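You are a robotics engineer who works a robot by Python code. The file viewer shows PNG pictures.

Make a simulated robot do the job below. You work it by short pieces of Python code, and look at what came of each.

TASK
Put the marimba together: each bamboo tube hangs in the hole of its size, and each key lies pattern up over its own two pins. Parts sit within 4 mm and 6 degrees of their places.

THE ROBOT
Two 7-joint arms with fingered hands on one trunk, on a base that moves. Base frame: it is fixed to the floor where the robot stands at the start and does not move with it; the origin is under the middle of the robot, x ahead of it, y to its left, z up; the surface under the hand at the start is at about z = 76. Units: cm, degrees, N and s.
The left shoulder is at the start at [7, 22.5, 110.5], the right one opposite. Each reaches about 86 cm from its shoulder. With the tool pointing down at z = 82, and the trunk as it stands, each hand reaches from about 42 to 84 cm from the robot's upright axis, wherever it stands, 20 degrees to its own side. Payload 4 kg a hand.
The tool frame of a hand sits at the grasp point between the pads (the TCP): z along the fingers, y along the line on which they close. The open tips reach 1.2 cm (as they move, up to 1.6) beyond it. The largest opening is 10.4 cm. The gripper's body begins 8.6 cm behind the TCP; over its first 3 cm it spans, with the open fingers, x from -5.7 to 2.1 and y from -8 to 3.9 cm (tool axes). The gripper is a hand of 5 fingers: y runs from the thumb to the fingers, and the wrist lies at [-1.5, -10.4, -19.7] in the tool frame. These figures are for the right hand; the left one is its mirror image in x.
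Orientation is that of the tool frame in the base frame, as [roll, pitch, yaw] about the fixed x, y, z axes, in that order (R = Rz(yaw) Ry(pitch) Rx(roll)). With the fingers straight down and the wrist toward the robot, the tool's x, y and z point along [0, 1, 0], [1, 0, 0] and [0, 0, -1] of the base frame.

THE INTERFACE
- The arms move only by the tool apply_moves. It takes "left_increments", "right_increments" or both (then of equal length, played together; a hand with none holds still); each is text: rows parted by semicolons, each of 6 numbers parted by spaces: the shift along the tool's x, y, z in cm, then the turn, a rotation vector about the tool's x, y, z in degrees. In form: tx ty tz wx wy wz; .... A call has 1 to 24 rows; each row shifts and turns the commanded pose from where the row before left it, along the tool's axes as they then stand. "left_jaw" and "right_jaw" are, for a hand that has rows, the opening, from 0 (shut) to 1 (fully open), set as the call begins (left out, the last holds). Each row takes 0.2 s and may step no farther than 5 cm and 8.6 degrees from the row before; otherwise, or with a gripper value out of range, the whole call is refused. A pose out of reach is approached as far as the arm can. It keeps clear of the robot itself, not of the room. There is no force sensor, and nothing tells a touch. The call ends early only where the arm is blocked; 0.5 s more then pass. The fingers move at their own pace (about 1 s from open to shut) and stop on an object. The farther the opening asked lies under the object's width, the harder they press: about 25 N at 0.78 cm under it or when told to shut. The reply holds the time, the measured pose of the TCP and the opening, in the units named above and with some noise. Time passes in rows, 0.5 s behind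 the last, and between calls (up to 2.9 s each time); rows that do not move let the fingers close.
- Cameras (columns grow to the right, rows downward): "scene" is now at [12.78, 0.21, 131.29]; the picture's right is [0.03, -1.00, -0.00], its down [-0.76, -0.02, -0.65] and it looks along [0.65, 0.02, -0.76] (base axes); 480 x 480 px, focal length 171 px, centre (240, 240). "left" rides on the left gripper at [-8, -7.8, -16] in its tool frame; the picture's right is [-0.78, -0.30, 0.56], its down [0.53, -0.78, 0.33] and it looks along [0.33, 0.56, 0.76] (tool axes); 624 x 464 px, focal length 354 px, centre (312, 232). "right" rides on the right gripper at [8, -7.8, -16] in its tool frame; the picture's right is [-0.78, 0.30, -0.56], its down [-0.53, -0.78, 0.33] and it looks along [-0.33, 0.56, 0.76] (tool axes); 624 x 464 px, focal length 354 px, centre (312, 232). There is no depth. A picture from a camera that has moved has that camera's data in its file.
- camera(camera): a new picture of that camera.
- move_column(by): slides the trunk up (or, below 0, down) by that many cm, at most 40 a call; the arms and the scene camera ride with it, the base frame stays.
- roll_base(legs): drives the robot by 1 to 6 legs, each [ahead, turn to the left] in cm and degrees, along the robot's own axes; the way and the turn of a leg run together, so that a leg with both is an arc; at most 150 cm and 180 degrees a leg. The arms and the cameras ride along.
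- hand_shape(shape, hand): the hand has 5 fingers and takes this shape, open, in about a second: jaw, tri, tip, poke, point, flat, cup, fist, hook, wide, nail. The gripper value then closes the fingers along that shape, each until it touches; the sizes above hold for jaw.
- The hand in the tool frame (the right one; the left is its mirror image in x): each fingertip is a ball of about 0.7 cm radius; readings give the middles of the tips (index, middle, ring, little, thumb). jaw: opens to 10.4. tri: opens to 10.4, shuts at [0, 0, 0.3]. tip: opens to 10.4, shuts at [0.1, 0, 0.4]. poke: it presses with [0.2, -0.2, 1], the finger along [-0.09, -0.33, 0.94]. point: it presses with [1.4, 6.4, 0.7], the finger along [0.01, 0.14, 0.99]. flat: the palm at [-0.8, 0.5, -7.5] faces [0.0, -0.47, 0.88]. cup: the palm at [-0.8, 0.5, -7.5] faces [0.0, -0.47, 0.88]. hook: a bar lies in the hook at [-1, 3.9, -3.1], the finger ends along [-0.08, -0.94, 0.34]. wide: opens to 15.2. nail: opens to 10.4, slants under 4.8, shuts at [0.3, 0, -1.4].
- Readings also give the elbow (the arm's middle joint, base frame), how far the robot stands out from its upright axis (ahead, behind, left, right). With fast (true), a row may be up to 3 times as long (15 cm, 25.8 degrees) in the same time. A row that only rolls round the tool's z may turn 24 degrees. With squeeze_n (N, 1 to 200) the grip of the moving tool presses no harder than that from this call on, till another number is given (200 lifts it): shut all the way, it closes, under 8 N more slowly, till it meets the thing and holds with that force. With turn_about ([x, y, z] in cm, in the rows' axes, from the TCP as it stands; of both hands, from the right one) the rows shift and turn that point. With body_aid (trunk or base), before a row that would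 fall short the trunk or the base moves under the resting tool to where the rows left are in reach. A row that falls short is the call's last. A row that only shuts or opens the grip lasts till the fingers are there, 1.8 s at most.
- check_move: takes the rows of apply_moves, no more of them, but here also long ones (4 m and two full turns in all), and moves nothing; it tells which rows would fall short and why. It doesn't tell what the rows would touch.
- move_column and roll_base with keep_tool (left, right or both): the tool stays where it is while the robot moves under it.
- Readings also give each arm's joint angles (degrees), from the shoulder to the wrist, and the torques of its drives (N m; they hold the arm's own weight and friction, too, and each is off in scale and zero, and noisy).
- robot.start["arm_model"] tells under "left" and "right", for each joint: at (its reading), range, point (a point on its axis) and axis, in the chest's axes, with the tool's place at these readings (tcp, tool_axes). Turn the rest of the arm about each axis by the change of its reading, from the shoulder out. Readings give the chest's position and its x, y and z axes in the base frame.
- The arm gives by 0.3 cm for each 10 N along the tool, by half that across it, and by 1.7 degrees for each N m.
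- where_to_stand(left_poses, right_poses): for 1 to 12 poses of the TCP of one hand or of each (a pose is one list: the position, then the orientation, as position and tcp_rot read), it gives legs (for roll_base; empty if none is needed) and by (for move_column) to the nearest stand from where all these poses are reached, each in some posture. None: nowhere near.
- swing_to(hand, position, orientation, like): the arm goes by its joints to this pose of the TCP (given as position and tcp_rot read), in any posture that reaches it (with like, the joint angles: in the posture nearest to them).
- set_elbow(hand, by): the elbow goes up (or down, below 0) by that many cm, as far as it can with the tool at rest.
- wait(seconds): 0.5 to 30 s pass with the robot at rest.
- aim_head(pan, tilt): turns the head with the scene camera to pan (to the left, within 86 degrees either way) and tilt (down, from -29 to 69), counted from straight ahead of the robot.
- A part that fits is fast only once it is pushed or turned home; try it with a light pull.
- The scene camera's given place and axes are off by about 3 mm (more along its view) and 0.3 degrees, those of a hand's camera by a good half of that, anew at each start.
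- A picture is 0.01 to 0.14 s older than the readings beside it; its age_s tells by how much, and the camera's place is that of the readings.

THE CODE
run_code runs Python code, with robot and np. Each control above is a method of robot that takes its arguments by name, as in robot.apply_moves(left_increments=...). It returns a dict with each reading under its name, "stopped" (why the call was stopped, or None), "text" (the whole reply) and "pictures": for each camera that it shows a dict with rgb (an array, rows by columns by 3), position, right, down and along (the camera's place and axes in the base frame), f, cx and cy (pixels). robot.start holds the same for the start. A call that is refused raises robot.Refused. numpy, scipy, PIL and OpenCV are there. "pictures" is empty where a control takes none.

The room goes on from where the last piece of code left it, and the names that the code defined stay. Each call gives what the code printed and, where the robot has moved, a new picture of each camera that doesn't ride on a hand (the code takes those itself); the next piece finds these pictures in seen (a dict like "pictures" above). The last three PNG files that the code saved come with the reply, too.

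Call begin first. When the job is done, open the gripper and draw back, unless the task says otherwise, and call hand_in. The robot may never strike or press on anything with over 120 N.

Request:
begin()

```text
The code runs in /workdir/runs/start0.
time_s: 0.0
left_position: [56.56, 14.37, 104.04]
left_tcp_rot: [-180.0, 0.0, 90.0]
left_finger_gap: 10.37
left_shape: jaw
left_fingertips: [[-0.65, 5.75, 0.26], [1.1, 5.96, 0.37], [2.86, 5.96, 0.08], [4.32, 5.74, -1.88], [0.02, -5.95, 0.22]]
left_joint angles: [69.7, 24.3, -36.7, 105.7, 41.6, -115.2, 44.6]
left_joint torques: [15.54, -0.03, 5.37, 0.49, -0.67, 0.55, -0.27]
left_elbow: [36.13, 35.13, 101.36]
right_position: [50.23, -28.17, 114.17]
right_tcp_rot: [-180.0, -0.1, 90.0]
right_finger_gap: 10.34
right_shape: jaw
right_fingertips: [[0.58, 5.81, 0.26], [-1.08, 5.89, 0.45], [-2.82, 5.93, -0.02], [-4.34, 5.69, -1.91], [-0.04, -5.88, 0.19]]
right_joint angles: [-11.5, 132.9, 31.2, 108.1, 111.0, -59.3, 40.9]
right_joint torques: [9.45, 6.99, 5.55, -4.43, -0.41, 0.61, 0.03]
right_elbow: [13.24, -46.0, 132.72]
trunk travel left (down, up): [-60.0, 34.0]
robot x, y, heading: [0.04, 0.21, 0.0]
stands out: [64.2, 27.0, 42.5, 54.1]
chest position: [0.03, -0.04, 110.48]
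chest axes: [[1.0, 0.0, -0.0002], [0.0, 1.0, 0.0001], [0.0002, -0.0001, 1.0]]
head pan, tilt: [1.6, 49.3]
at 0 s; pictures: scene
```

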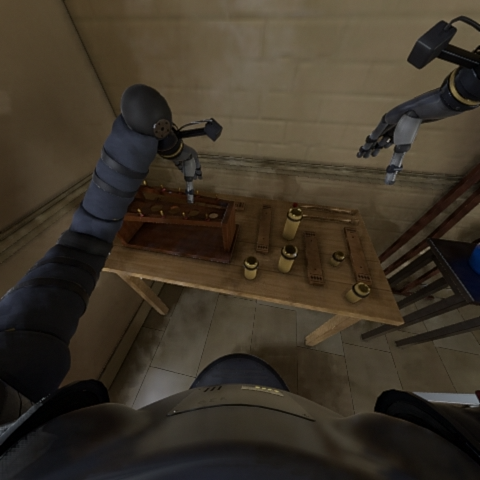

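```python
from PIL import Image
import json
print(robot.start.keys())
print(robot.start['arm_model'])
def save(p,name,scale=1):
    im=Image.fromarray(p['rgb'])
    if scale!=1: im=im.resize((int(im.width*scale),int(im.height*scale)),Image.LANCZOS)
    im.save(name)
P={}
for c in ['scene','left','right']:
    r=robot.camera(camera=c)
    P[c]=r['pictures'][c]
    print({k:v for k,v in P[c].items() if k!='rgb'})
im=Image.fromarray(P['scene']['rgb']).crop((90,150,420,350)).resize((1320,800),Image.LANCZOS); im.save('s.png')
save(P['left'],'l.png',1.5); save(P['right'],'r.png',1.5)
```

```text
dict_keys(['stopped', 'text', 'time_s', 'left_position', 'left_tcp_rot', 'left_finger_gap', 'left_shape', 'left_fingertips', 'left_joint angles', 'left_joint torques', 'left_elbow', 'right_position', 'right_tcp_rot', 'right_finger_gap', 'right_shape', 'right_fingertips', 'right_joint angles', 'right_joint torques', 'right_elbow', 'trunk travel left (down, up)', 'robot x, y, heading', 'stands out', 'chest position', 'chest axes', 'head pan, tilt', 'pictures', 'arm_model'])
{'left': {'at': [69.67, 24.34, -36.67, 105.72, 41.58, -115.17, 44.59], 'range': [[-66.0, 170.0], [-23.0, 147.0], [-147.0, 147.0], [2.0, 144.0], [-164.0, 164.0], [-115.0, 115.0], [-172.0, 172.0]], 'point': [[6.98, 15.51, 0.01], [6.98, 22.51, 0.01], [15.44, 26.59, -3.13], [36.2, 35.02, -9.1], [40.68, 29.21, -2.13], [46.14, 15.82, 13.2], [49.45, 15.82, 8.81]], 'axis': [[0.0, -1.0, 0.0001], [0.3473, 0.0001, 0.9378], [-0.8544, -0.4121, 0.3164], [0.1026, -0.7308, -0.6748], [-0.2589, 0.6354, -0.7275], [-0.5606, -0.7122, -0.4225], [-0.6018, -0.0001, 0.7986]], 'slides': [False, False, False, False, False, False, False], 'tcp': [56.59, 14.32, -6.52], 'tool_axes': [[-0.0001, 1.0, 0.0], [1.0, 0.0001, 0.0], [0.0, 0.0, -1.0]]}, 'right':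 {'at': [-11.47, 132.94, 31.22, 108.14, 111.01, -59.34, 40.92], 'range': [[-66.0, 170.0], [-23.0, 147.0], [-147.0, 147.0], [2.0, 144.0], [-164.0, 164.0], [-115.0, 115.0], [-172.0, 172.0]], 'point': [[6.98, -15.49, 0.01], [6.98, -22.49, 0.01], [8.32, -29.74, 6.62], [13.28, -45.94, 22.45], [22.29, -41.52, 23.68], [39.71, -29.65, 23.35], [43.02, -29.65, 18.96]], 'axis': [[0.0, -1.0, 0.0001], [-0.9801, 0.0, 0.1987], [0.1354, -0.732, 0.6677], [-0.3837, 0.5826, 0.7165], [0.826, 0.5635, -0.016], [0.5231, -0.7556, 0.3942], [0.6019, 0.0, -0.7986]], 'slides': [False, False, False, False, False, False, False], 'tcp': [50.15, -28.15, 3.62], 'tool_axes': [[-0.0001, 1.0, 0.0], [1.0, 0.0001, 0.0001], [0.0001, 0.0, -1.0]]}}
{'position': array([ 12.78,   0.21, 131.29]), 'right': array([ 2.790e-02, -9.996e-01, -1.000e-04]), 'down': array([-0.7584, -0.0211, -0.6514]), 'along': array([ 0.6512,  0.0182, -0.7587]), 'f': 170.8, 'cx': 240.0, 'cy': 240.0, 'age_s': 0.054}
{'position': array([ 48.92,   6.34, 119.86]), 'right': array([-0.2975, -0.777 , -0.5549]), 'down': array([-0.7768,  0.5349, -0.3324]), 'along': array([ 0.5551,  0.3321, -0.7627]), 'f': 353.9, 'cx': 312.0, 'cy': 232.0, 'age_s': 0.04}
{'position': array([ 42.35, -20.12, 130.05]), 'right': array([ 0.2955, -0.7761,  0.5572]), 'down': array([-0.7772, -0.5344, -0.3321]), 'along': array([ 0.5554, -0.3349, -0.7611]), 'f': 353.9, 'cx': 312.0, 'cy': 232.0, 'age_s': 0.042}
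at 0 s; pictures: s.png, l.png, r.png
```

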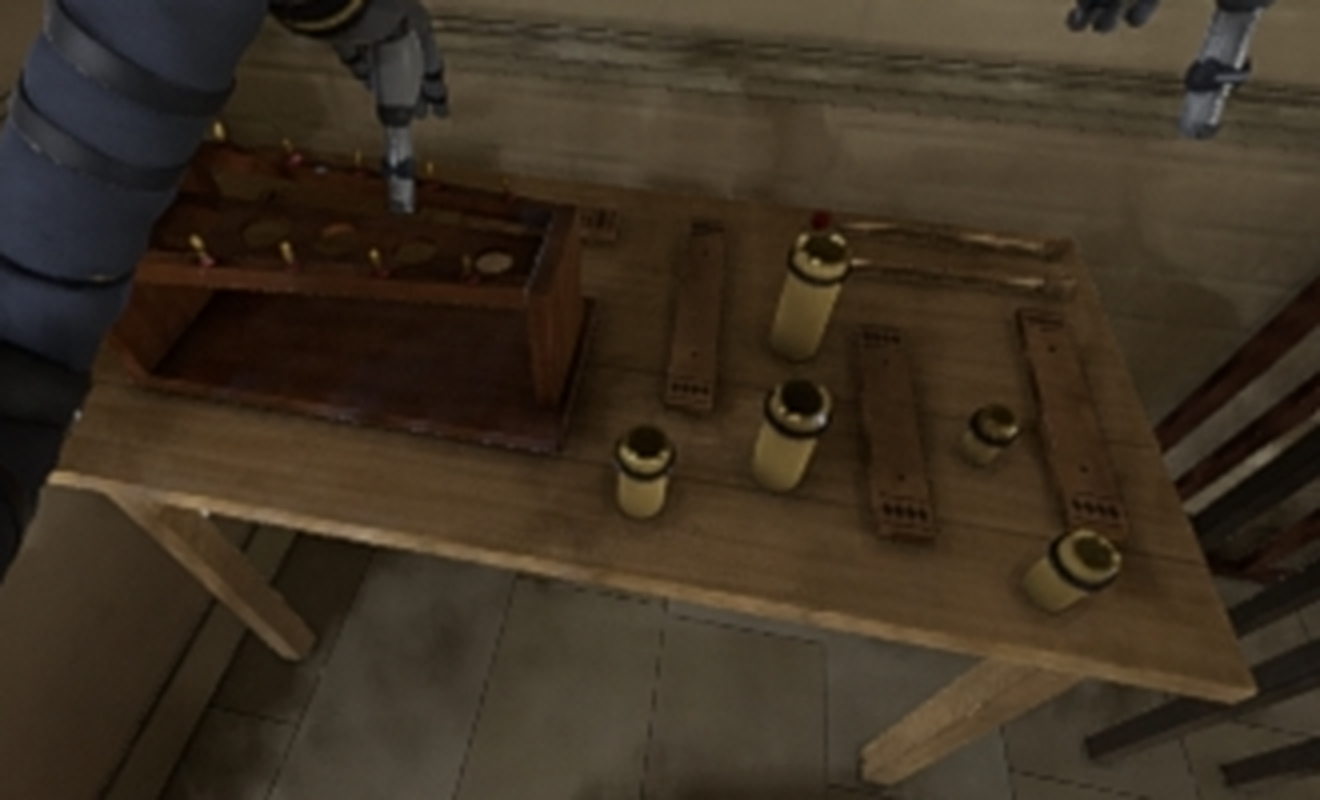

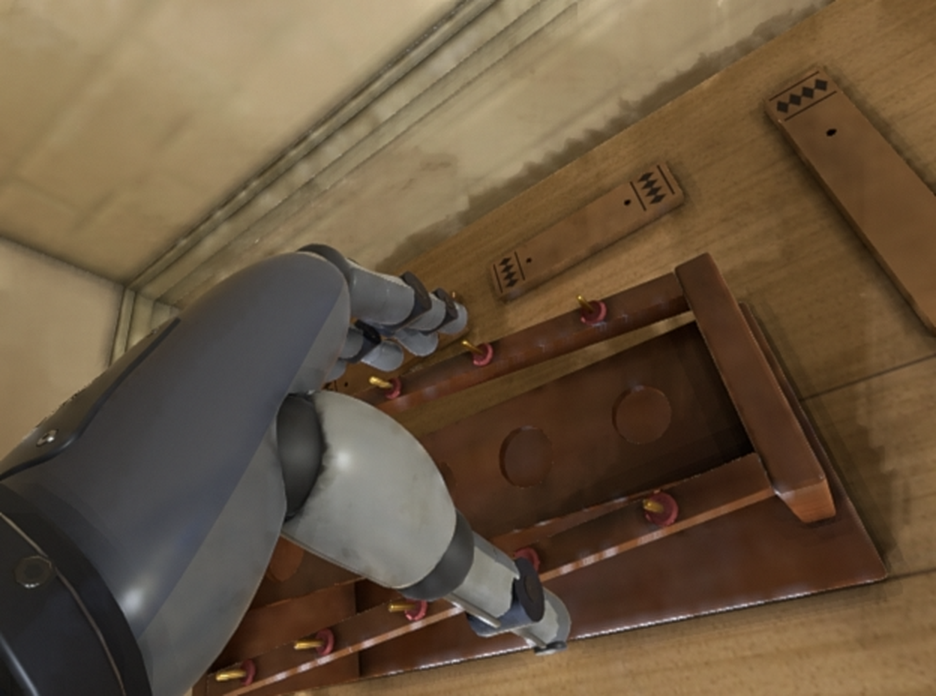

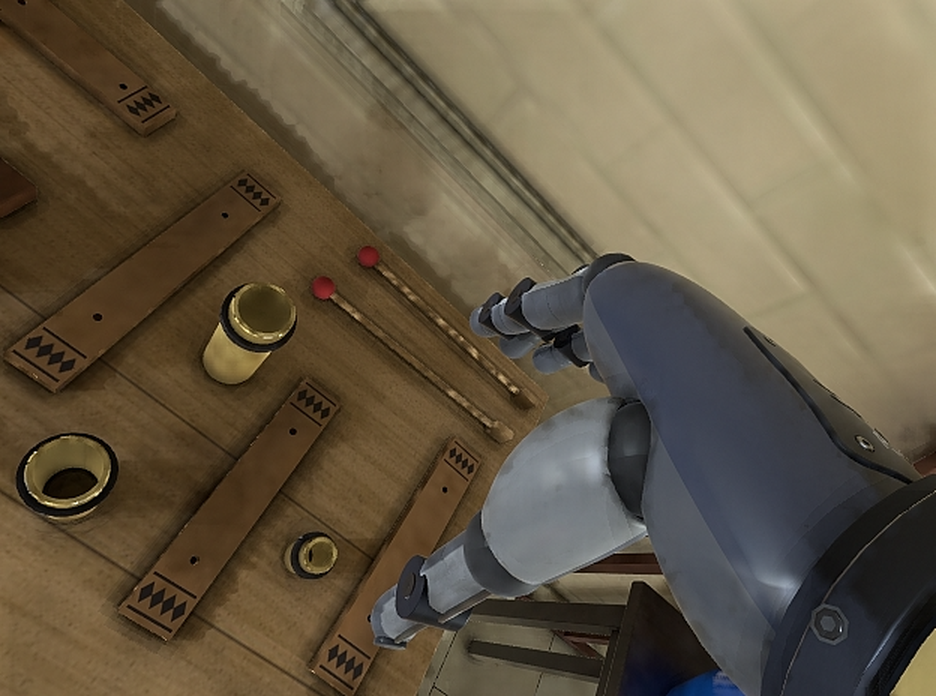

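```python
import cv2
from scipy.spatial.transform import Rotation as Rot
from PIL import ImageDraw
np.set_printoptions(precision=2,suppress=True,linewidth=150)
def ray(p,u,v):
    d=p['along']+p['right']*(u-p['cx'])/p['f']+p['down']*(v-p['cy'])/p['f']
    return d/np.linalg.norm(d)
def bp(p,u,v,z):
    d=ray(p,u,v); t=(z-p['position'][2])/d[2]; return p['position']+t*d
def proj(p,X):
    X=np.asarray(X,float)-p['position']
    w=X@p['along']
    return np.stack([p['cx']+p['f']*(X@p['right'])/w,p['cy']+p['f']*(X@p['down'])/w],-1)
def tri(obs):
    A=np.zeros((3,3));b=np.zeros(3)
    for p,u,v in obs:
        d=ray(p,u,v);M=np.eye(3)-np.outer(d,d);A+=M;b+=M@p['position']
    X=np.linalg.solve(A,b)
    return X,[np.round(proj(p,X)-[u,v],1) for p,u,v in obs]
def ortho(p,z,x0,x1,y0,y1,s=10,grid=5,gain=1.0,name=None):
    # image: up=+x, left=+y
    H=int((x1-x0)*s);W=int((y1-y0)*s)
    xs=x1-(np.arange(H)+.5)/s; ys=y1-(np.arange(W)+.5)/s
    X,Y=np.meshgrid(xs,ys,indexing='ij')
    pts=np.stack([X,Y,np.full_like(X,z)],-1)
    uv=proj(p,pts).astype(np.float32)
    w=(pts-p['position'])@p['along']; uv[w<1]=-10
    im=cv2.remap(p['rgb'],uv[...,0]-.5,uv[...,1]-.5,cv2.INTER_CUBIC)
    im=np.clip(im.astype(float)*gain,0,255).astype(np.uint8)
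    I=Image.fromarray(im)
    if grid:
        D=ImageDraw.Draw(I,'RGBA')
        for x in np.arange(np.ceil(x0/grid)*grid,x1,grid):
            r=(x1-x)*s; D.line([(0,r),(W,r)],fill=(0,255,255,70)); D.text((2,r),f'{x:g}',fill=(0,255,255,255))
        for y in np.arange(np.ceil(y0/grid)*grid,y1,grid):
            c=(y1-y)*s; D.line([(c,0),(c,H)],fill=(0,255,255,70)); D.text((c+2,2),f'{y:g}',fill=(0,255,255,255))
    if name: I.save(name)
    return I
ortho(P['scene'],76,30,95,-60,60,s=10,gain=1.8,name='s.png')
ortho(P['left'],76,30,95,-60,60,s=10,gain=1.2,name='l.png')
ortho(P['right'],76,30,95,-60,60,s=10,gain=1.2,name='r.png')
```

```text
at 0 s; pictures: s.png, l.png, r.png
```

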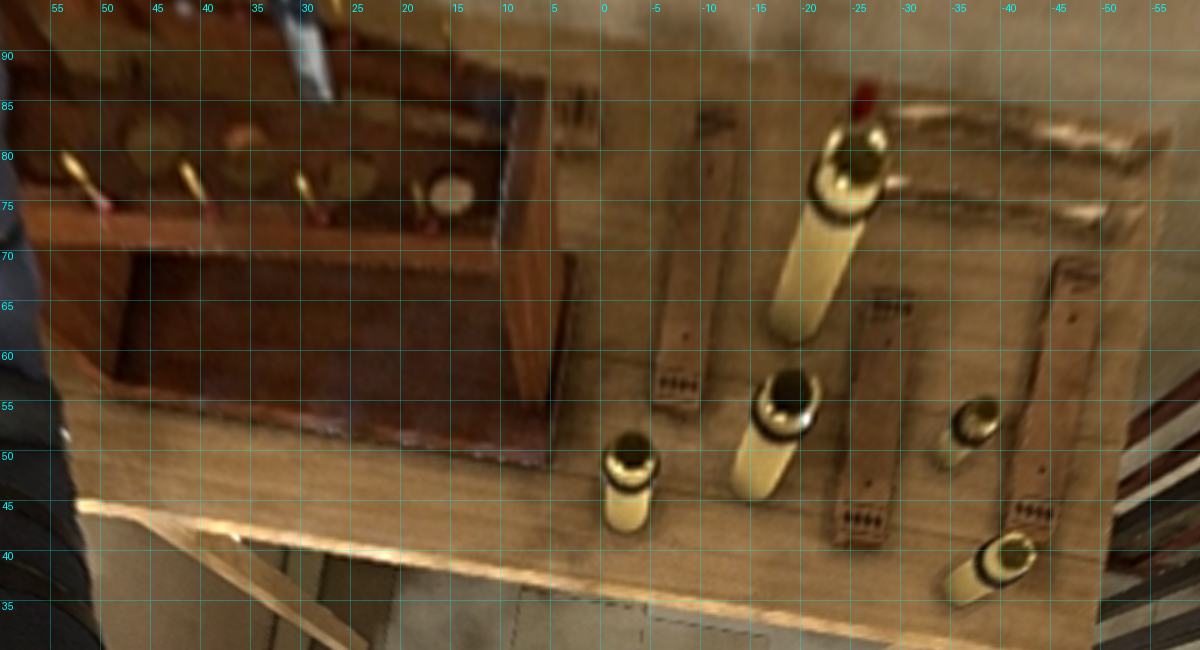

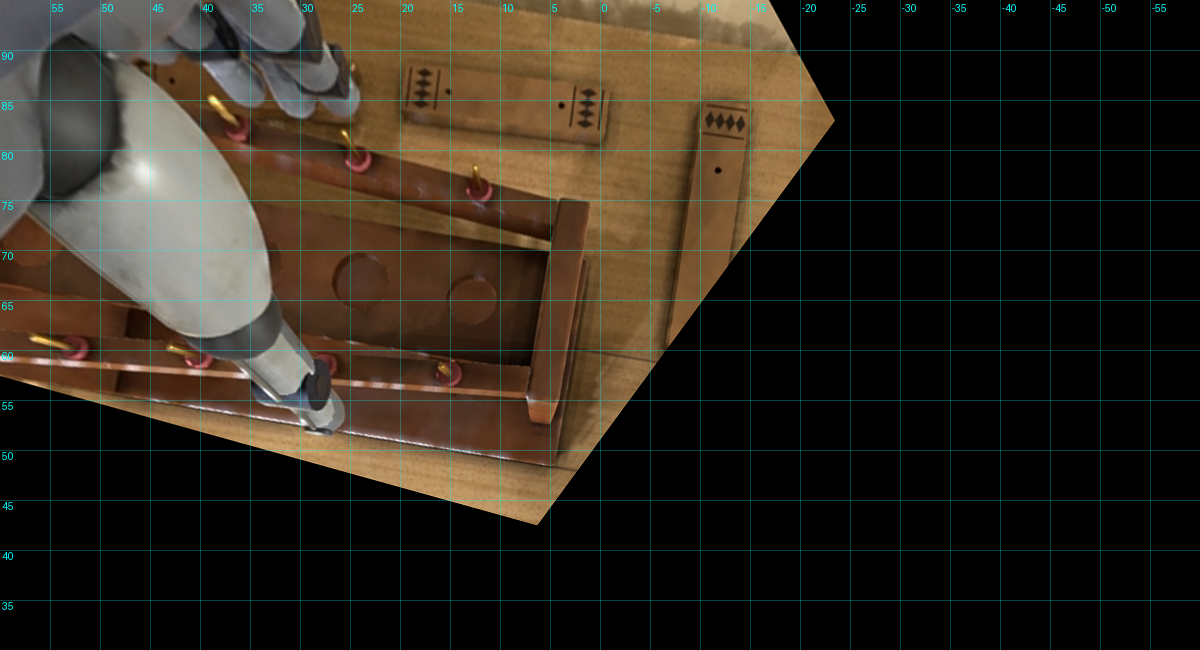

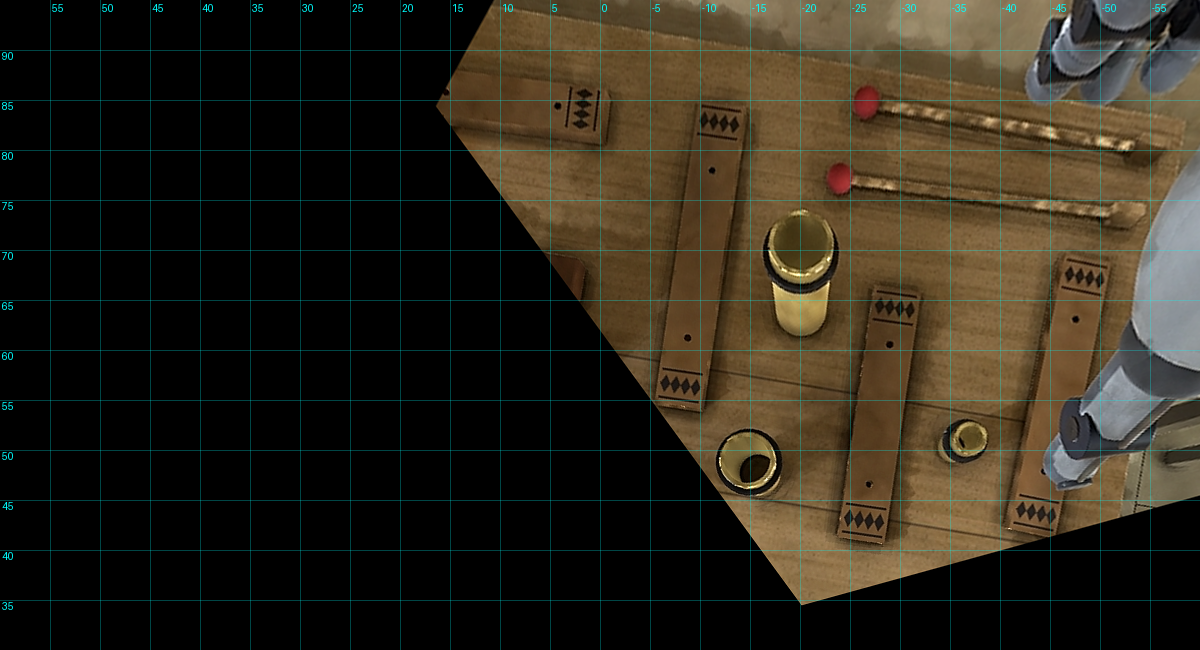

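```python
import pickle
S=dict(robot.start)
def upd(r):
    global S
    S.update({k:v for k,v in r.items() if k!='pictures'})
    if r.get('stopped'): print('STOPPED:',r['stopped'])
    return r
def RM(rpy): return Rot.from_euler('xyz',rpy,degrees=True).as_matrix()
def RPY(R): return Rot.from_matrix(R).as_euler('xyz',degrees=True)
def pose(h): return np.array(S[h+'_position'],float),RM(S[h+'_tcp_rot'])
def Rz(a): return Rot.from_euler('z',a,degrees=True).as_matrix()
def Rx(a): return Rot.from_euler('x',a,degrees=True).as_matrix()
def Ry(a): return Rot.from_euler('y',a,degrees=True).as_matrix()
DOWN=RM([180,0,90])
def rows_between(p0,R0,p1,R1,step=3.0,astep=7.0):
    p0=np.array(p0,float);p1=np.array(p1,float)
    rv=Rot.from_matrix(R0.T@R1).as_rotvec()
    n=int(max(1,np.ceil(np.linalg.norm(p1-p0)/step),np.ceil(np.degrees(np.linalg.norm(rv))/astep)))
    rows=[];R=R0.copy()
    for i in range(n):
        rows.append(np.r_[R.T@(p1-p0)/n,np.degrees(rv)/n])
        R=R@Rot.from_rotvec(rv/n).as_matrix()
    return rows
def txt(rows): return '; '.join(' '.join(f'{v:.4f}' for v in r) for r in rows)
def play(h,rows,jaw=None,**kw):
    r=None
    for i in range(0,len(rows),24):
        a={h+'_increments':txt(rows[i:i+24])}
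        if jaw is not None: a[h+'_jaw']=float(jaw)
        r=upd(robot.apply_moves(**a,**kw))
        if r.get('stopped'): break
    return r
def goto(h,p,R=None,step=3.0,astep=7.0,jaw=None,quiet=False,**kw):
    p0,R0=pose(h)
    if R is None: R=R0
    r=play(h,rows_between(p0,R0,p,R,step,astep),jaw,**kw)
    p1,R1=pose(h)
    if not quiet: print(h,'at',p1,'err',p1-np.array(p),'rot err',np.degrees(Rot.from_matrix(R1@R.T).as_rotvec()),'gap',S[h+'_finger_gap'])
    return r
def check(h,p,R):
    p0,R0=pose(h)
    r=robot.check_move(**{h+'_increments':txt(rows_between(p0,R0,p,R,50,45))})
    return r['text']
PICS=[]
def snap(c):
    r=upd(robot.camera(camera=c)); p=r['pictures'][c]
    p['cam']=c
    if c!='scene': p['tcp'],p['R']=pose(c)
    PICS.append(p); p['id']=len(PICS)-1
    return p
for c in P:
    P[c]['cam']=c
    if c!='scene': P[c]['tcp'],P[c]['R']=pose(c)
    PICS.append(P[c]); P[c]['id']=len(PICS)-1
print(check('left',[62,40,112],DOWN))
print(check('left',[70,45,108],DOWN))
print(check('left',[60,20,110],Rz(-30)@DOWN))
print(check('left',[70,20,105],Rz(-90)@DOWN))
print(check('left',[70,20,105],Rz(90)@DOWN))
```

```text
every row is in reach
left fingertips at the last pose, as now bent (base frame): [[67.8, 39.3, 111.6], [67.9, 41.0, 111.5], [68.0, 42.7, 111.9], [67.7, 44.2, 113.8], [56.1, 39.9, 111.7]]
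every row is in reach
left fingertips at the last pose, as now bent (base frame): [[75.8, 44.3, 107.6], [75.9, 46.0, 107.5], [76.0, 47.7, 107.9], [75.7, 49.2, 109.8], [64.1, 44.9, 107.7]]
every row is in reach
left fingertips at the last pose, as now bent (base frame): [[64.8, 16.5, 109.6], [65.7, 17.9, 109.5], [66.6, 19.4, 109.9], [67.1, 20.8, 111.8], [54.9, 22.9, 109.7]]
left hand would fall short: row 2 (row 2: the arm is stretched; short by 1.2 cm and 7.0 degrees; no clear posture reaches the last pose from here; it does with the base 10.0 cm ahead and 0.0 to the left; it does with the tool turned by [21.0, -21.0, 0.0] degrees about the base axes; with body_aid the robot looks for a place from which the rows are in reach)
left fingertips at the last pose, as now bent (base frame): [[69.4, 14.1, 104.6], [71.1, 14.0, 104.5], [72.8, 13.9, 104.9], [74.3, 14.2, 106.8], [70.0, 25.8, 104.7]]
every row is in reach
left fingertips at the last pose, as now bent (base frame): [[70.6, 25.7, 104.6], [68.9, 25.8, 104.5], [67.2, 25.9, 104.9], [65.7, 25.6, 106.8], [70.0, 14.0, 104.7]]
at 0 s; pictures: scene
```

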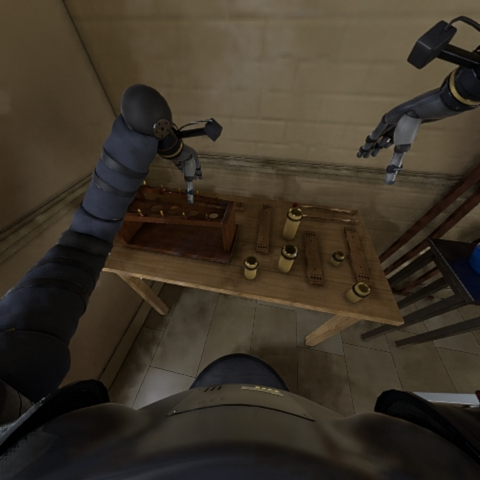

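```python
p=P['scene']
for uv in [(105,385),(150,310),(200,165),(300,175),(440,185),(400,275),(160,312),(310,345)]:
    print(uv,bp(p,*uv,0))
goto('left',[62,40,112],DOWN)
a=snap('left'); save(a,'l.png',1.5)
ortho(a,76,45,105,-10,70,s=13,gain=1.2,name='o.png')
```

```text
(105, 385) [11.31 79.32  0.  ]
(150, 310) [54.47 68.86  0.  ]
(200, 165) [284.36  72.87   0.  ]
(300, 175) [256.84 -83.3    0.  ]
(440, 185) [ 234.7 -273.7    0. ]
(400, 275) [  89.58 -135.53    0.  ]
(160, 312) [53.24 60.88  0.  ]
(310, 345) [ 35.02 -45.6    0.  ]
left at [ 61.99  39.8  111.96] err [-0.01 -0.2  -0.04] rot err [-0.1  0.   0. ] gap 10.37
at 3 s; pictures: scene, l.png, o.png
```

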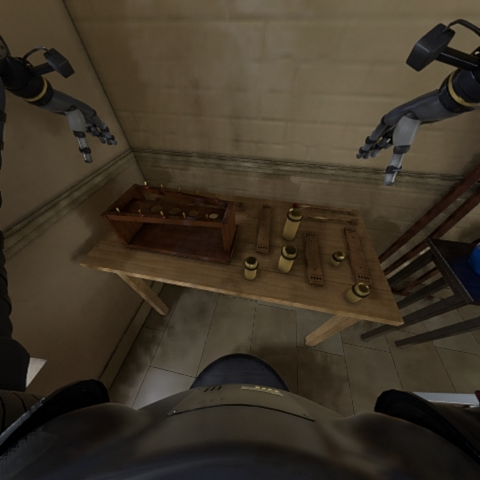

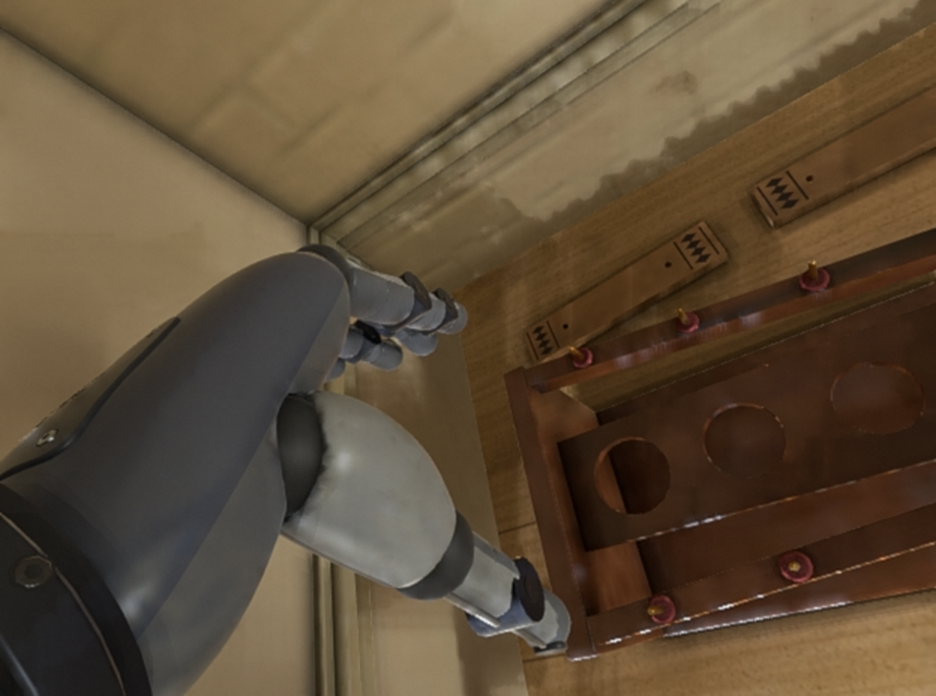

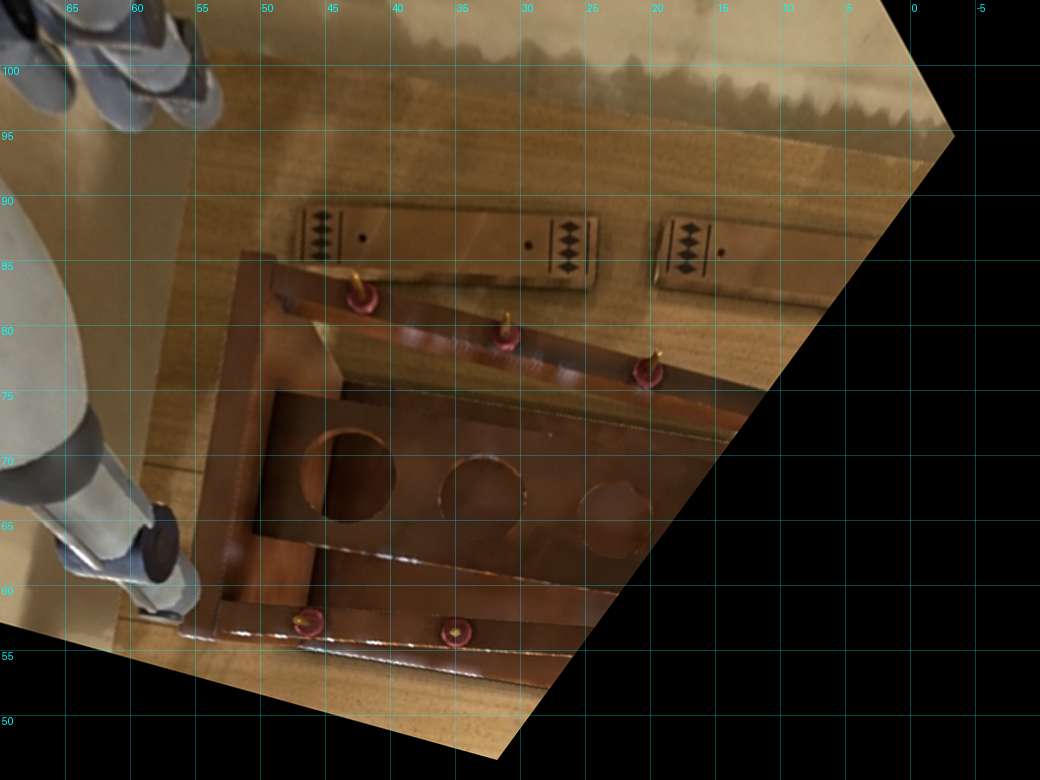

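```python
print(S['left_elbow'],S['left_joint angles'])
goto('left',[58,36,116],Rz(25)@DOWN)
b=snap('left'); save(b,'a.png',2)
goto('left',[62,26,110],Rz(25)@DOWN)
c=snap('left'); save(c,'b.png',2)
goto('left',[55,20,108],Rz(25)@DOWN)
d=snap('left'); save(d,'c.png',2)
print(S['left_elbow'],S['left_joint angles'])
```

```text
[29.83, 46.37, 110.14] [84.8, 48.8, -37.9, 76.8, 60.1, -99.5, 13.0]
left at [ 58.02  36.03 116.02] err [0.02 0.03 0.02] rot err [ 0.14  0.18 -0.1 ] gap 10.37
left at [ 62.11  26.13 110.1 ] err [0.11 0.13 0.1 ] rot err [ 0.13 -0.05 -0.1 ] gap 10.37
left at [ 55.    19.88 107.97] err [ 0.   -0.12 -0.03] rot err [-0.32 -0.26  0.4 ] gap 10.37
[32.12, 42.94, 116.63] [103.2, 41.7, -75.2, 105.4, 67.5, -107.2, 80.6]
at 7 s; pictures: scene, a.png, b.png, c.png
```

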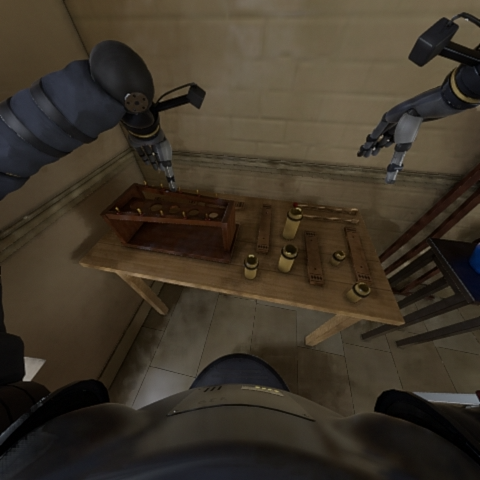

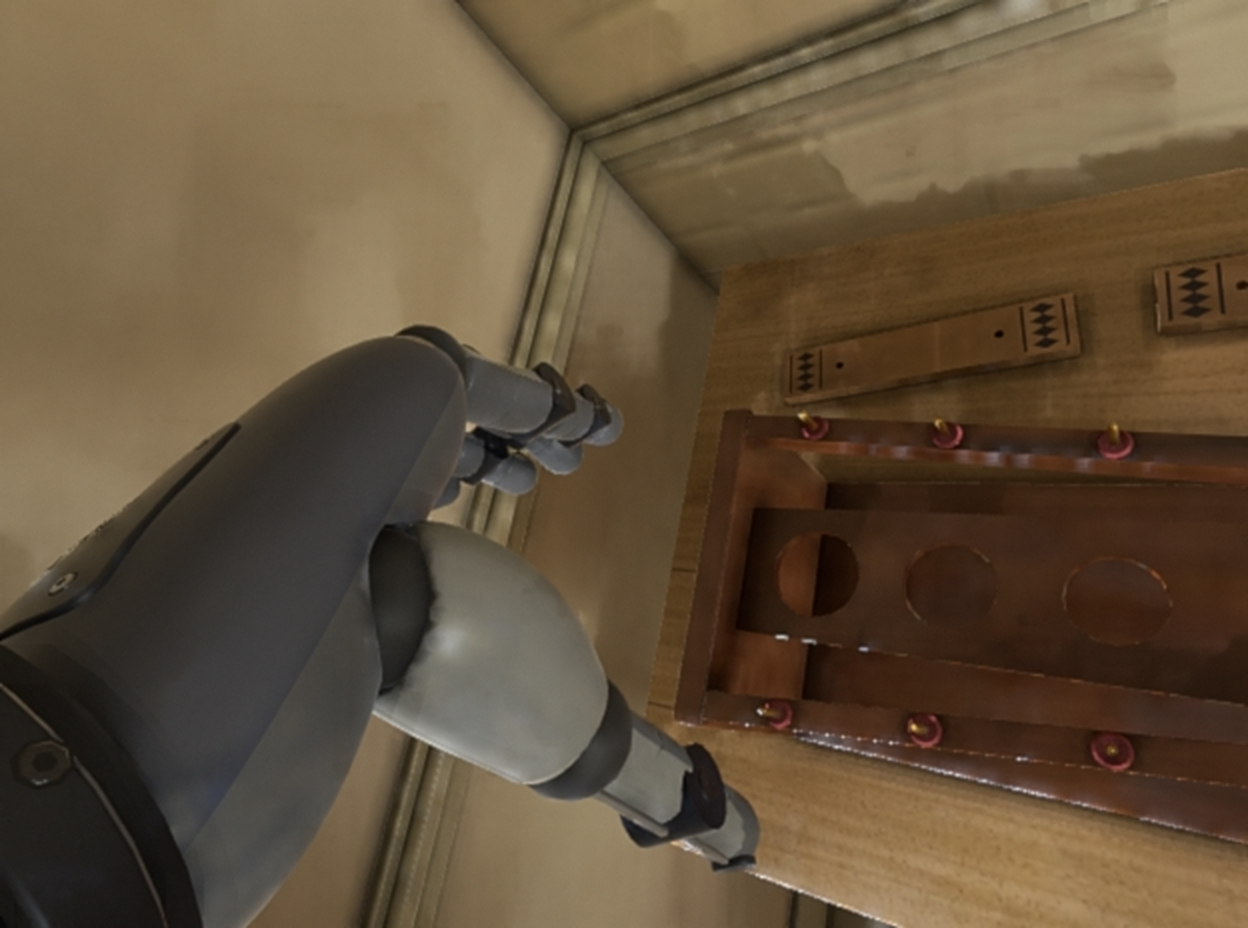

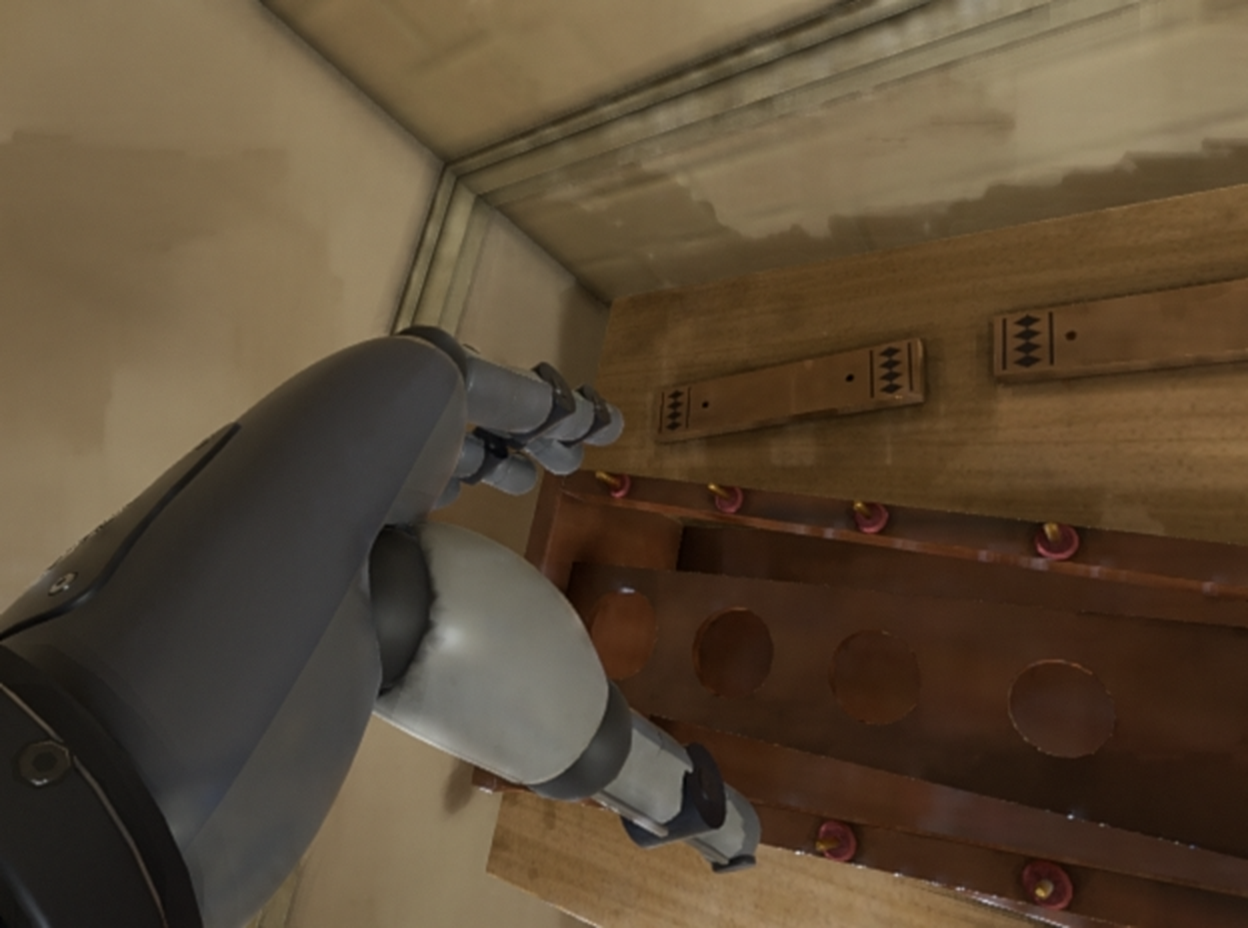

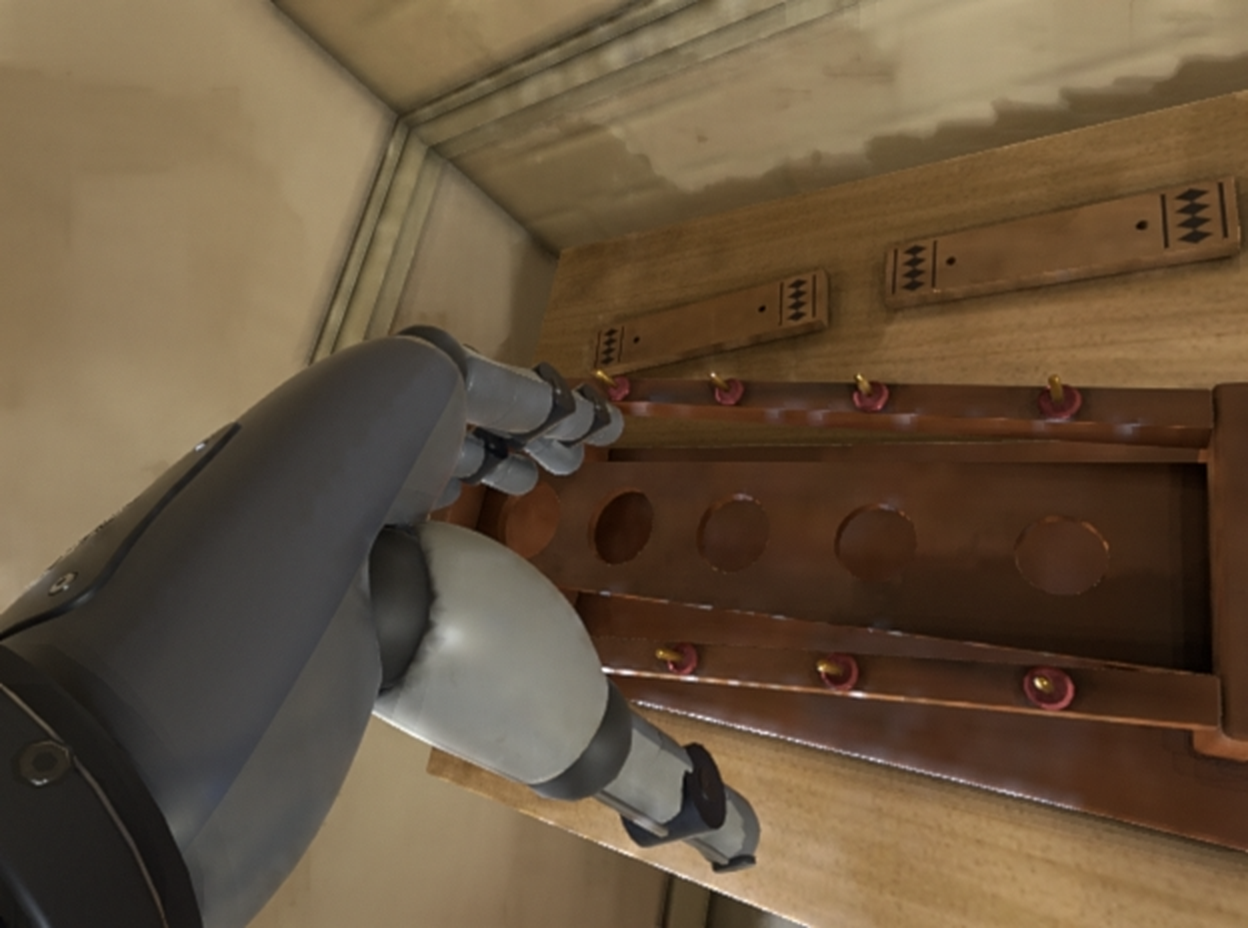

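```python
l0=P['left']
def T(*o): 
    X,e=tri([(p,u/s,v/s) for p,s,u,v in o]); return X,[list(x) for x in e]
print('F1',*T((a,1.5,582,357),(b,2,814,428),(c,2,616,485)))
print('F2',*T((a,1.5,687,321),(b,2,948,435),(c,2,728,499),(d,2,614,388)))
print('F3',*T((a,1.5,815,279),(b,2,1115,443),(c,2,870,517),(d,2,728,391),(l0,1.5,388,387)))
print('F4',*T((c,2,1056,541),(d,2,870,396),(l0,1.5,481,353)))
print('F5',*T((d,2,1060,401),(l0,1.5,593,312)))
print('N1',*T((a,1.5,661,609),(b,2,776,714),(l0,1.5,246,672)))
print('N2',*T((a,1.5,796,567),(b,2,924,730),(l0,1.5,323,642)))
print('N3',*T((b,2,1112,750),(c,2,836,841),(d,2,680,659),(l0,1.5,414,607)))
print('N4',*T((c,2,1047,884),(d,2,838,672)))
print('N5',*T((d,2,1049,689),(l0,1.5,660,509)))
print('F3tip',*T((b,2,1115,427),(c,2,858,506),(d,2,714,376),(l0,1.5,373,380)))
print('N3tip',*T((b,2,1113,750),(c,2,822,846),(d,2,661,654),(l0,1.5,392,607)))
print('H1',*T((a,1.5,632,476),(b,2,817,574)))
print('H2',*T((a,1.5,745,440),(b,2,951,585),(c,2,733,653),(d,2,623,527)))
print('H3',*T((a,1.5,877,398),(b,2,1117,601),(c,2,876,677),(d,2,733,533)))
print('H4',*T((c,2,1061,708),(d,2,876,542),(l0,1.5,526,456)))
print('H5',*T((d,2,1062,555),(l0,1.5,642,415)))
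print('k4a',*T((a,1.5,566,326),(b,2,839,365),(c,2,705,404),(d,2,636,340)))
print('k4b',*T((a,1.5,668,265),(b,2,999,334),(c,2,850,378),(d,2,762,309)))
print('k5a',*T((a,1.5,809,178),(c,2,1071,336),(d,2,951,261),(l0,1.5,528,260)))
print('k5b',*T((d,2,1141,225),(l0,1.5,627,202),(P['right'],1.5,123,87)))
print('corner',*T((a,1.5,311,226),(b,2,573,130),(c,2,447,167),(d,2,400,118)))
print('table corner',*T((a,1.5,460,285),(b,2,724,268),(c,2,612,300),(d,2,560,250)))
```

```text
F1 [72.42 38.57 94.14] [[np.float64(-0.8), np.float64(0.2)], [np.float64(1.1), np.float64(0.2)], [np.float64(-0.3), np.float64(-0.2)]]
F2 [70.45 31.31 94.34] [[np.float64(-0.1), np.float64(0.1)], [np.float64(0.6), np.float64(0.4)], [np.float64(-1.3), np.float64(0.1)], [np.float64(0.8), np.float64(-0.6)]]
F3 [68.68 24.16 94.14] [[np.float64(-0.6), np.float64(-0.7)], [np.float64(1.1), np.float64(0.7)], [np.float64(-1.0), np.float64(-0.2)], [np.float64(0.1), np.float64(-0.4)], [np.float64(0.4), np.float64(0.5)]]
F4 [66.86 16.99 93.95] [[np.float64(-0.1), np.float64(-0.2)], [np.float64(0.8), np.float64(-0.2)], [np.float64(-0.5), np.float64(0.6)]]
F5 [65.28  9.78 93.36] [[np.float64(0.1), np.float64(-0.0)], [np.float64(-0.0), np.float64(0.1)]]
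N1 [56.18 41.43 93.74] [[np.float64(-1.5), np.float64(-0.0)], [np.float64(1.5), np.float64(-0.1)], [np.float64(-0.4), np.float64(0.8)]]
N2 [55.63 33.89 93.84] [[np.float64(-1.5), np.float64(-0.5)], [np.float64(1.2), np.float64(0.4)], [np.float64(-0.3), np.float64(0.5)]]
N3 [55.14 26.5  93.84] [[np.float64(0.2), np.float64(0.7)], [np.float64(-0.9), np.float64(0.1)], [np.float64(0.9), np.float64(-0.3)], [np.float64(-0.3), np.float64(-0.4)]]
N4 [54.63 19.02 93.88] [[np.float64(-0.8), np.float64(0.7)], [np.float64(0.6), np.float64(-0.6)]]
N5 [54.09 11.58 93.81] [[np.float64(0.2), np.float64(-0.2)], [np.float64(-0.1), np.float64(0.3)]]
F3tip [68.81 24.17 95.68] [[np.float64(0.2), np.float64(1.5)], [np.float64(-0.4), np.float64(-1.0)], [np.float64(0.4), np.float64(-0.4)], [np.float64(-0.2), np.float64(-0.1)]]
N3tip [55.13 26.39 95.81] [[np.float64(0.5), np.float64(0.5)], [np.float64(-1.0), np.float64(-0.2)], [np.float64(0.8), np.float64(-0.4)], [np.float64(-0.1), np.float64(0.3)]]
H1 [64.2  39.83 91.35] [[np.float64(-0.5), np.float64(-0.6)], [np.float64(0.2), np.float64(0.6)]]
H2 [63.13 32.54 90.81] [[np.float64(-1.1), np.float64(-0.4)], [np.float64(0.9), np.float64(1.0)], [np.float64(0.0), np.float64(0.0)], [np.float64(-0.1), np.float64(-0.3)]]
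H3 [61.93 25.27 90.92] [[np.float64(-0.7), np.float64(-0.8)], [np.float64(0.7), np.float64(0.5)], [np.float64(-1.1), np.float64(-0.0)], [np.float64(0.5), np.float64(0.4)]]
H4 [60.76 17.92 90.97] [[np.float64(-0.2), np.float64(-0.2)], [np.float64(0.5), np.float64(0.3)], [np.float64(-0.4), np.float64(0.0)]]
H5 [59.75 10.69 90.18] [[np.float64(-0.2), np.float64(0.2)], [np.float64(0.1), np.float64(-0.2)]]
k4a [85.92 41.9  77.32] [[np.float64(-0.7), np.float64(0.2)], [np.float64(1.0), np.float64(0.3)], [np.float64(-0.4), np.float64(0.1)], [np.float64(0.1), np.float64(-0.3)]]
k4b [85.4  29.46 77.24] [[np.float64(-0.4), np.float64(-0.2)], [np.float64(0.7), np.float64(0.5)], [np.float64(-0.6), np.float64(-0.2)], [np.float64(0.3), np.float64(-0.1)]]
k5a [84.79 14.96 77.38] [[np.float64(0.1), np.float64(0.1)], [np.float64(-0.1), np.float64(-0.3)], [np.float64(0.3), np.float64(0.1)], [np.float64(-0.2), np.float64(0.1)]]
k5b [83.99  3.95 76.61] [[np.float64(0.6), np.float64(0.6)], [np.float64(-0.3), np.float64(0.4)], [np.float64(0.4), np.float64(-0.5)]]
corner [107.27  60.38  94.36] [[np.float64(-0.8), np.float64(0.2)], [np.float64(1.3), np.float64(1.3)], [np.float64(-0.7), np.float64(-0.8)], [np.float64(0.1), np.float64(-0.6)]]
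table corner [99.13 51.85 78.6 ] [[np.float64(-2.2), np.float64(2.1)], [np.float64(3.9), np.float64(-0.4)], [np.float64(-0.3), np.float64(-0.1)], [np.float64(-0.9), np.float64(-1.0)]]
at 7 s; pictures: none, as the robot has not moved
```

```python
import time
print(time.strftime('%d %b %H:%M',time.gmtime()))
t=time.time()
for i in range(5):
    r=robot.camera(camera='left'); p=r['pictures']['left']
    print(r['time_s'],r.get('left_position'),r.get('left_tcp_rot'),p['position'],p['along'].tolist())
print(time.time()-t)
print(r['text'])
def P6(p,R): return [float(x) for x in np.r_[p,RPY(R)]]
Y=lambda a: Rz(a)@DOWN
poses=[P6([55,-45.5,77],Y(82)),P6([69.5,-10,77],Y(82)),P6([64.2,40,95],Y(81)),P6([64.2,40,102],Y(81)),P6([59.7,10.7,95],Y(81)),P6([84.4,9.5,77],Y(-4))]
print(robot.where_to_stand(right_poses=poses)['text'])
poses=[P6([64.2,40,95],Y(81)),P6([64.2,40,102],Y(81)),P6([59.7,10.7,95],Y(81))]
print(robot.where_to_stand(right_poses=poses)['text'])
poses=[P6([64.2,40,92],Y(-9)),P6([64.2,40,108],Y(-9)),P6([59.7,10.7,92],Y(-9))]
print(robot.where_to_stand(right_poses=poses)['text'])
```

```text
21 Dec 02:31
Traceback (most recent call last):
  File "code7", line 7, in <module>
    print(r['time_s'],r.get('left_position'),r.get('left_tcp_rot'),p['position'],p['along'].tolist())
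          ~^^^^^^^^^^
KeyError: 'time_s'
at 7 s; pictures: none, as the robot has not moved
```

```python
print(r.keys(), r['text'])
t=time.time()
for i in range(4):
    r=robot.camera(camera='left'); p=r['pictures']['left']
    print(p['position'].tolist(),p['along'].tolist(),p['right'].tolist())
print(time.time()-t)
for i in range(5):
    r=upd(robot.wait(seconds=0.5)); print(r['time_s'],r['left_position'],r['left_tcp_rot'],r['robot x, y, heading'])
    r=robot.camera(camera='left'); p=r['pictures']['left']
    print('   ',p['position'].tolist(),p['along'].tolist(),p['right'].tolist())
def P6(p,R): return [float(x) for x in np.r_[p,RPY(R)]]
Y=lambda a: Rz(a)@DOWN
poses=[P6([55,-45.5,77],Y(82)),P6([69.5,-10,77],Y(82)),P6([64.2,40,95],Y(81)),P6([64.2,40,102],Y(81)),P6([59.7,10.7,95],Y(81)),P6([84.4,9.5,77],Y(-4))]
print(robot.where_to_stand(right_poses=poses)['text'])
poses=[P6([64.2,40,95],Y(81)),P6([64.2,40,102],Y(81)),P6([59.7,10.7,95],Y(81))]
print(robot.where_to_stand(right_poses=poses)['text'])
poses=[P6([64.2,40,92],Y(-9)),P6([64.2,40,108],Y(-9)),P6([59.7,10.7,92],Y(-9))]
print(robot.where_to_stand(right_poses=poses)['text'])
```

```text
dict_keys(['stopped', 'text', 'taken', 'pictures']) taken
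[51.34, 9.5, 123.97] [0.3632, 0.5354, -0.7625] [0.0682, -0.8315, -0.5513]
[51.34, 9.5, 123.97] [0.3632, 0.5354, -0.7625] [0.0682, -0.8315, -0.5513]
[51.34, 9.5, 123.97] [0.3632, 0.5354, -0.7625] [0.0682, -0.8315, -0.5513]
[51.34, 9.5, 123.97] [0.3632, 0.5354, -0.7625] [0.0682, -0.8315, -0.5513]
1.6857702732086182
7.4 [55.01, 19.87, 107.94] [179.9, 0.4, 115.2] [0.04, 0.21, 0.0]
    [51.33, 9.47, 123.92] [0.3639, 0.5359, -0.7618] [0.0656, -0.8306, -0.553]
7.9 [55.0, 19.86, 107.95] [179.9, 0.4, 115.2] [0.04, 0.21, 0.0]
    [51.32, 9.46, 123.92] [0.364, 0.5359, -0.7617] [0.0654, -0.8305, -0.5531]
8.4 [55.0, 19.86, 107.95] [179.8, 0.4, 115.2] [0.04, 0.21, 0.0]
    [51.32, 9.45, 123.93] [0.3641, 0.5359, -0.7617] [0.0654, -0.8305, -0.5531]
8.9 [55.0, 19.86, 107.95] [179.8, 0.4, 115.2] [0.04, 0.21, 0.0]
    [51.32, 9.45, 123.93] [0.3641, 0.536, -0.7617] [0.0655, -0.8305, -0.5531]
9.4 [55.0, 19.86, 107.95] [179.8, 0.4, 115.2] [0.04, 0.21, 0.0]
    [51.32, 9.46, 123.93] [0.364, 0.536, -0.7617] [0.0655, -0.8305, -0.5531]
legs: [[0.0, 18.4], [23.72, 0.0], [0.0, -3.4]]
by: 0.0
legs: [[0.0, 45.0], [31.82, 0.0], [0.0, -45.0]]
by: 0.0
legs: [[0.0, 63.4], [33.54, 0.0], [0.0, -63.4]]
by: 0.0
at 9 s; pictures: scene
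```

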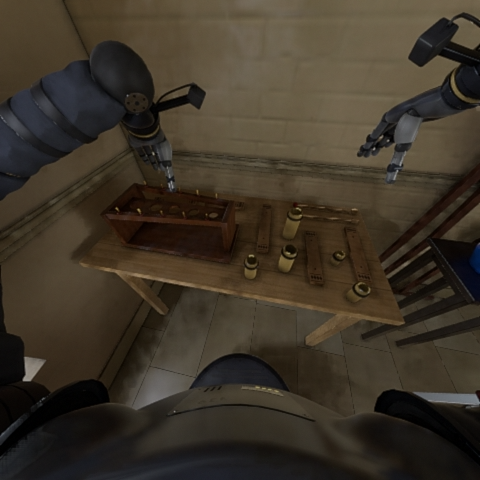

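```python
from scipy.optimize import least_squares
AM=robot.start['arm_model']
def fk(h,q):
    m=AM[h]; R=np.eye(3); t=np.zeros(3); pts=[]
    for i in range(7):
        pt=np.array(m['point'][i]);ax=np.array(m['axis'][i]);ax=ax/np.linalg.norm(ax)
        pts.append(R@pt+t)
        Ri=Rot.from_rotvec(ax*np.radians(q[i]-m['at'][i])).as_matrix()
        t=R@(pt-Ri@pt)+t; R=R@Ri
    return R@np.array(m['tcp'])+t, R@np.array(m['tool_axes']).T, np.array(pts)
for h in ['left','right']:
    p_,R_,pts=fk(h,S[h+'_joint angles']); print(p_+S['chest position'],RPY(R_),S[h+'_position'],S[h+'_tcp_rot'])
def ik(h,p,R,base,q0=None,n=6,seed=0):
    # base=(x,y,heading,chest z)
    Rb=Rz(base[2]); pl=Rb.T@(np.array(p,float)-[base[0],base[1],base[3]]); Rl=Rb.T@R
    rg=np.array(AM[h]['range']); rng=np.random.default_rng(seed); out=[]
    def f(q):
        a_,b_,_=fk(h,q)
        return np.r_[a_-pl,np.degrees(Rot.from_matrix(b_@Rl.T).as_rotvec())*0.5,0.03*((q-rg.mean(1))/(rg[:,1]-rg[:,0])*2)**5]
    for k in range(n):
        x0=np.array(q0,float) if (q0 is not None and k==0) else rg[:,0]+(rg[:,1]-rg[:,0])*rng.uniform(.15,.85,7)
        s=least_squares(f,np.clip(x0,rg[:,0]+.1,rg[:,1]-.1),bounds=(rg[:,0],rg[:,1]),max_nfev=60)
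        e=np.linalg.norm(s.fun[:6]); marg=np.min(np.minimum(s.x-rg[:,0],rg[:,1]-s.x))
        el=Rb@fk(h,s.x)[2][3]+[base[0],base[1],base[3]]
        out.append((e,marg,s.x,el))
    out.sort(key=lambda o:(o[0]>0.05,-o[1] if o[0]<=0.05 else o[0]))
    return out
def snap(c,wait=True):
    if wait: upd(robot.wait(seconds=0.6))
    r=robot.camera(camera=c); p=r['pictures'][c]
    p['cam']=c
    if c!='scene': p['tcp'],p['R']=pose(c); p['q']=list(S[c+'_joint angles'])
    p['base']=list(S['robot x, y, heading'])
    PICS.append(p); p['id']=len(PICS)-1
    return p
goto('right',[48,-30,112],Y(-10))
r1=snap('right'); save(r1,'a.png',2)
goto('right',[42,-42,110],Y(-10))
r2=snap('right'); save(r2,'b.png',2)
goto('right',[42,-18,108],Y(-10))
r3=snap('right'); save(r3,'c.png',2)
print(S['right_joint angles'],S['right_elbow'])
```

```text
[ 55.04  19.87 108.01] [179.78   0.27 115.27] [55.0, 19.86, 107.95] [179.8, 0.4, 115.2]
[ 50.24 -28.18 114.12] [179.98  -0.12  90.  ] [50.25, -28.17, 114.15] [-180.0, -0.1, 90.0]
right at [ 47.92 -30.13 112.08] err [-0.08 -0.13  0.08] rot err [ 0.16 -0.23  0.3 ] gap 10.34
right at [ 41.91 -41.64 109.8 ] err [-0.09  0.36 -0.2 ] rot err [-0.13 -0.18 -0.2 ] gap 10.39
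right at [ 42.12 -18.16 108.11] err [ 0.12 -0.16  0.11] rot err [-0.2   0.04 -0.2 ] gap 10.39
[-15.9, 138.5, 45.3, 130.6, 99.7, -66.0, 83.9] [15.55, -43.49, 135.14]
at 16 s; pictures: scene, a.png, b.png, c.png
```

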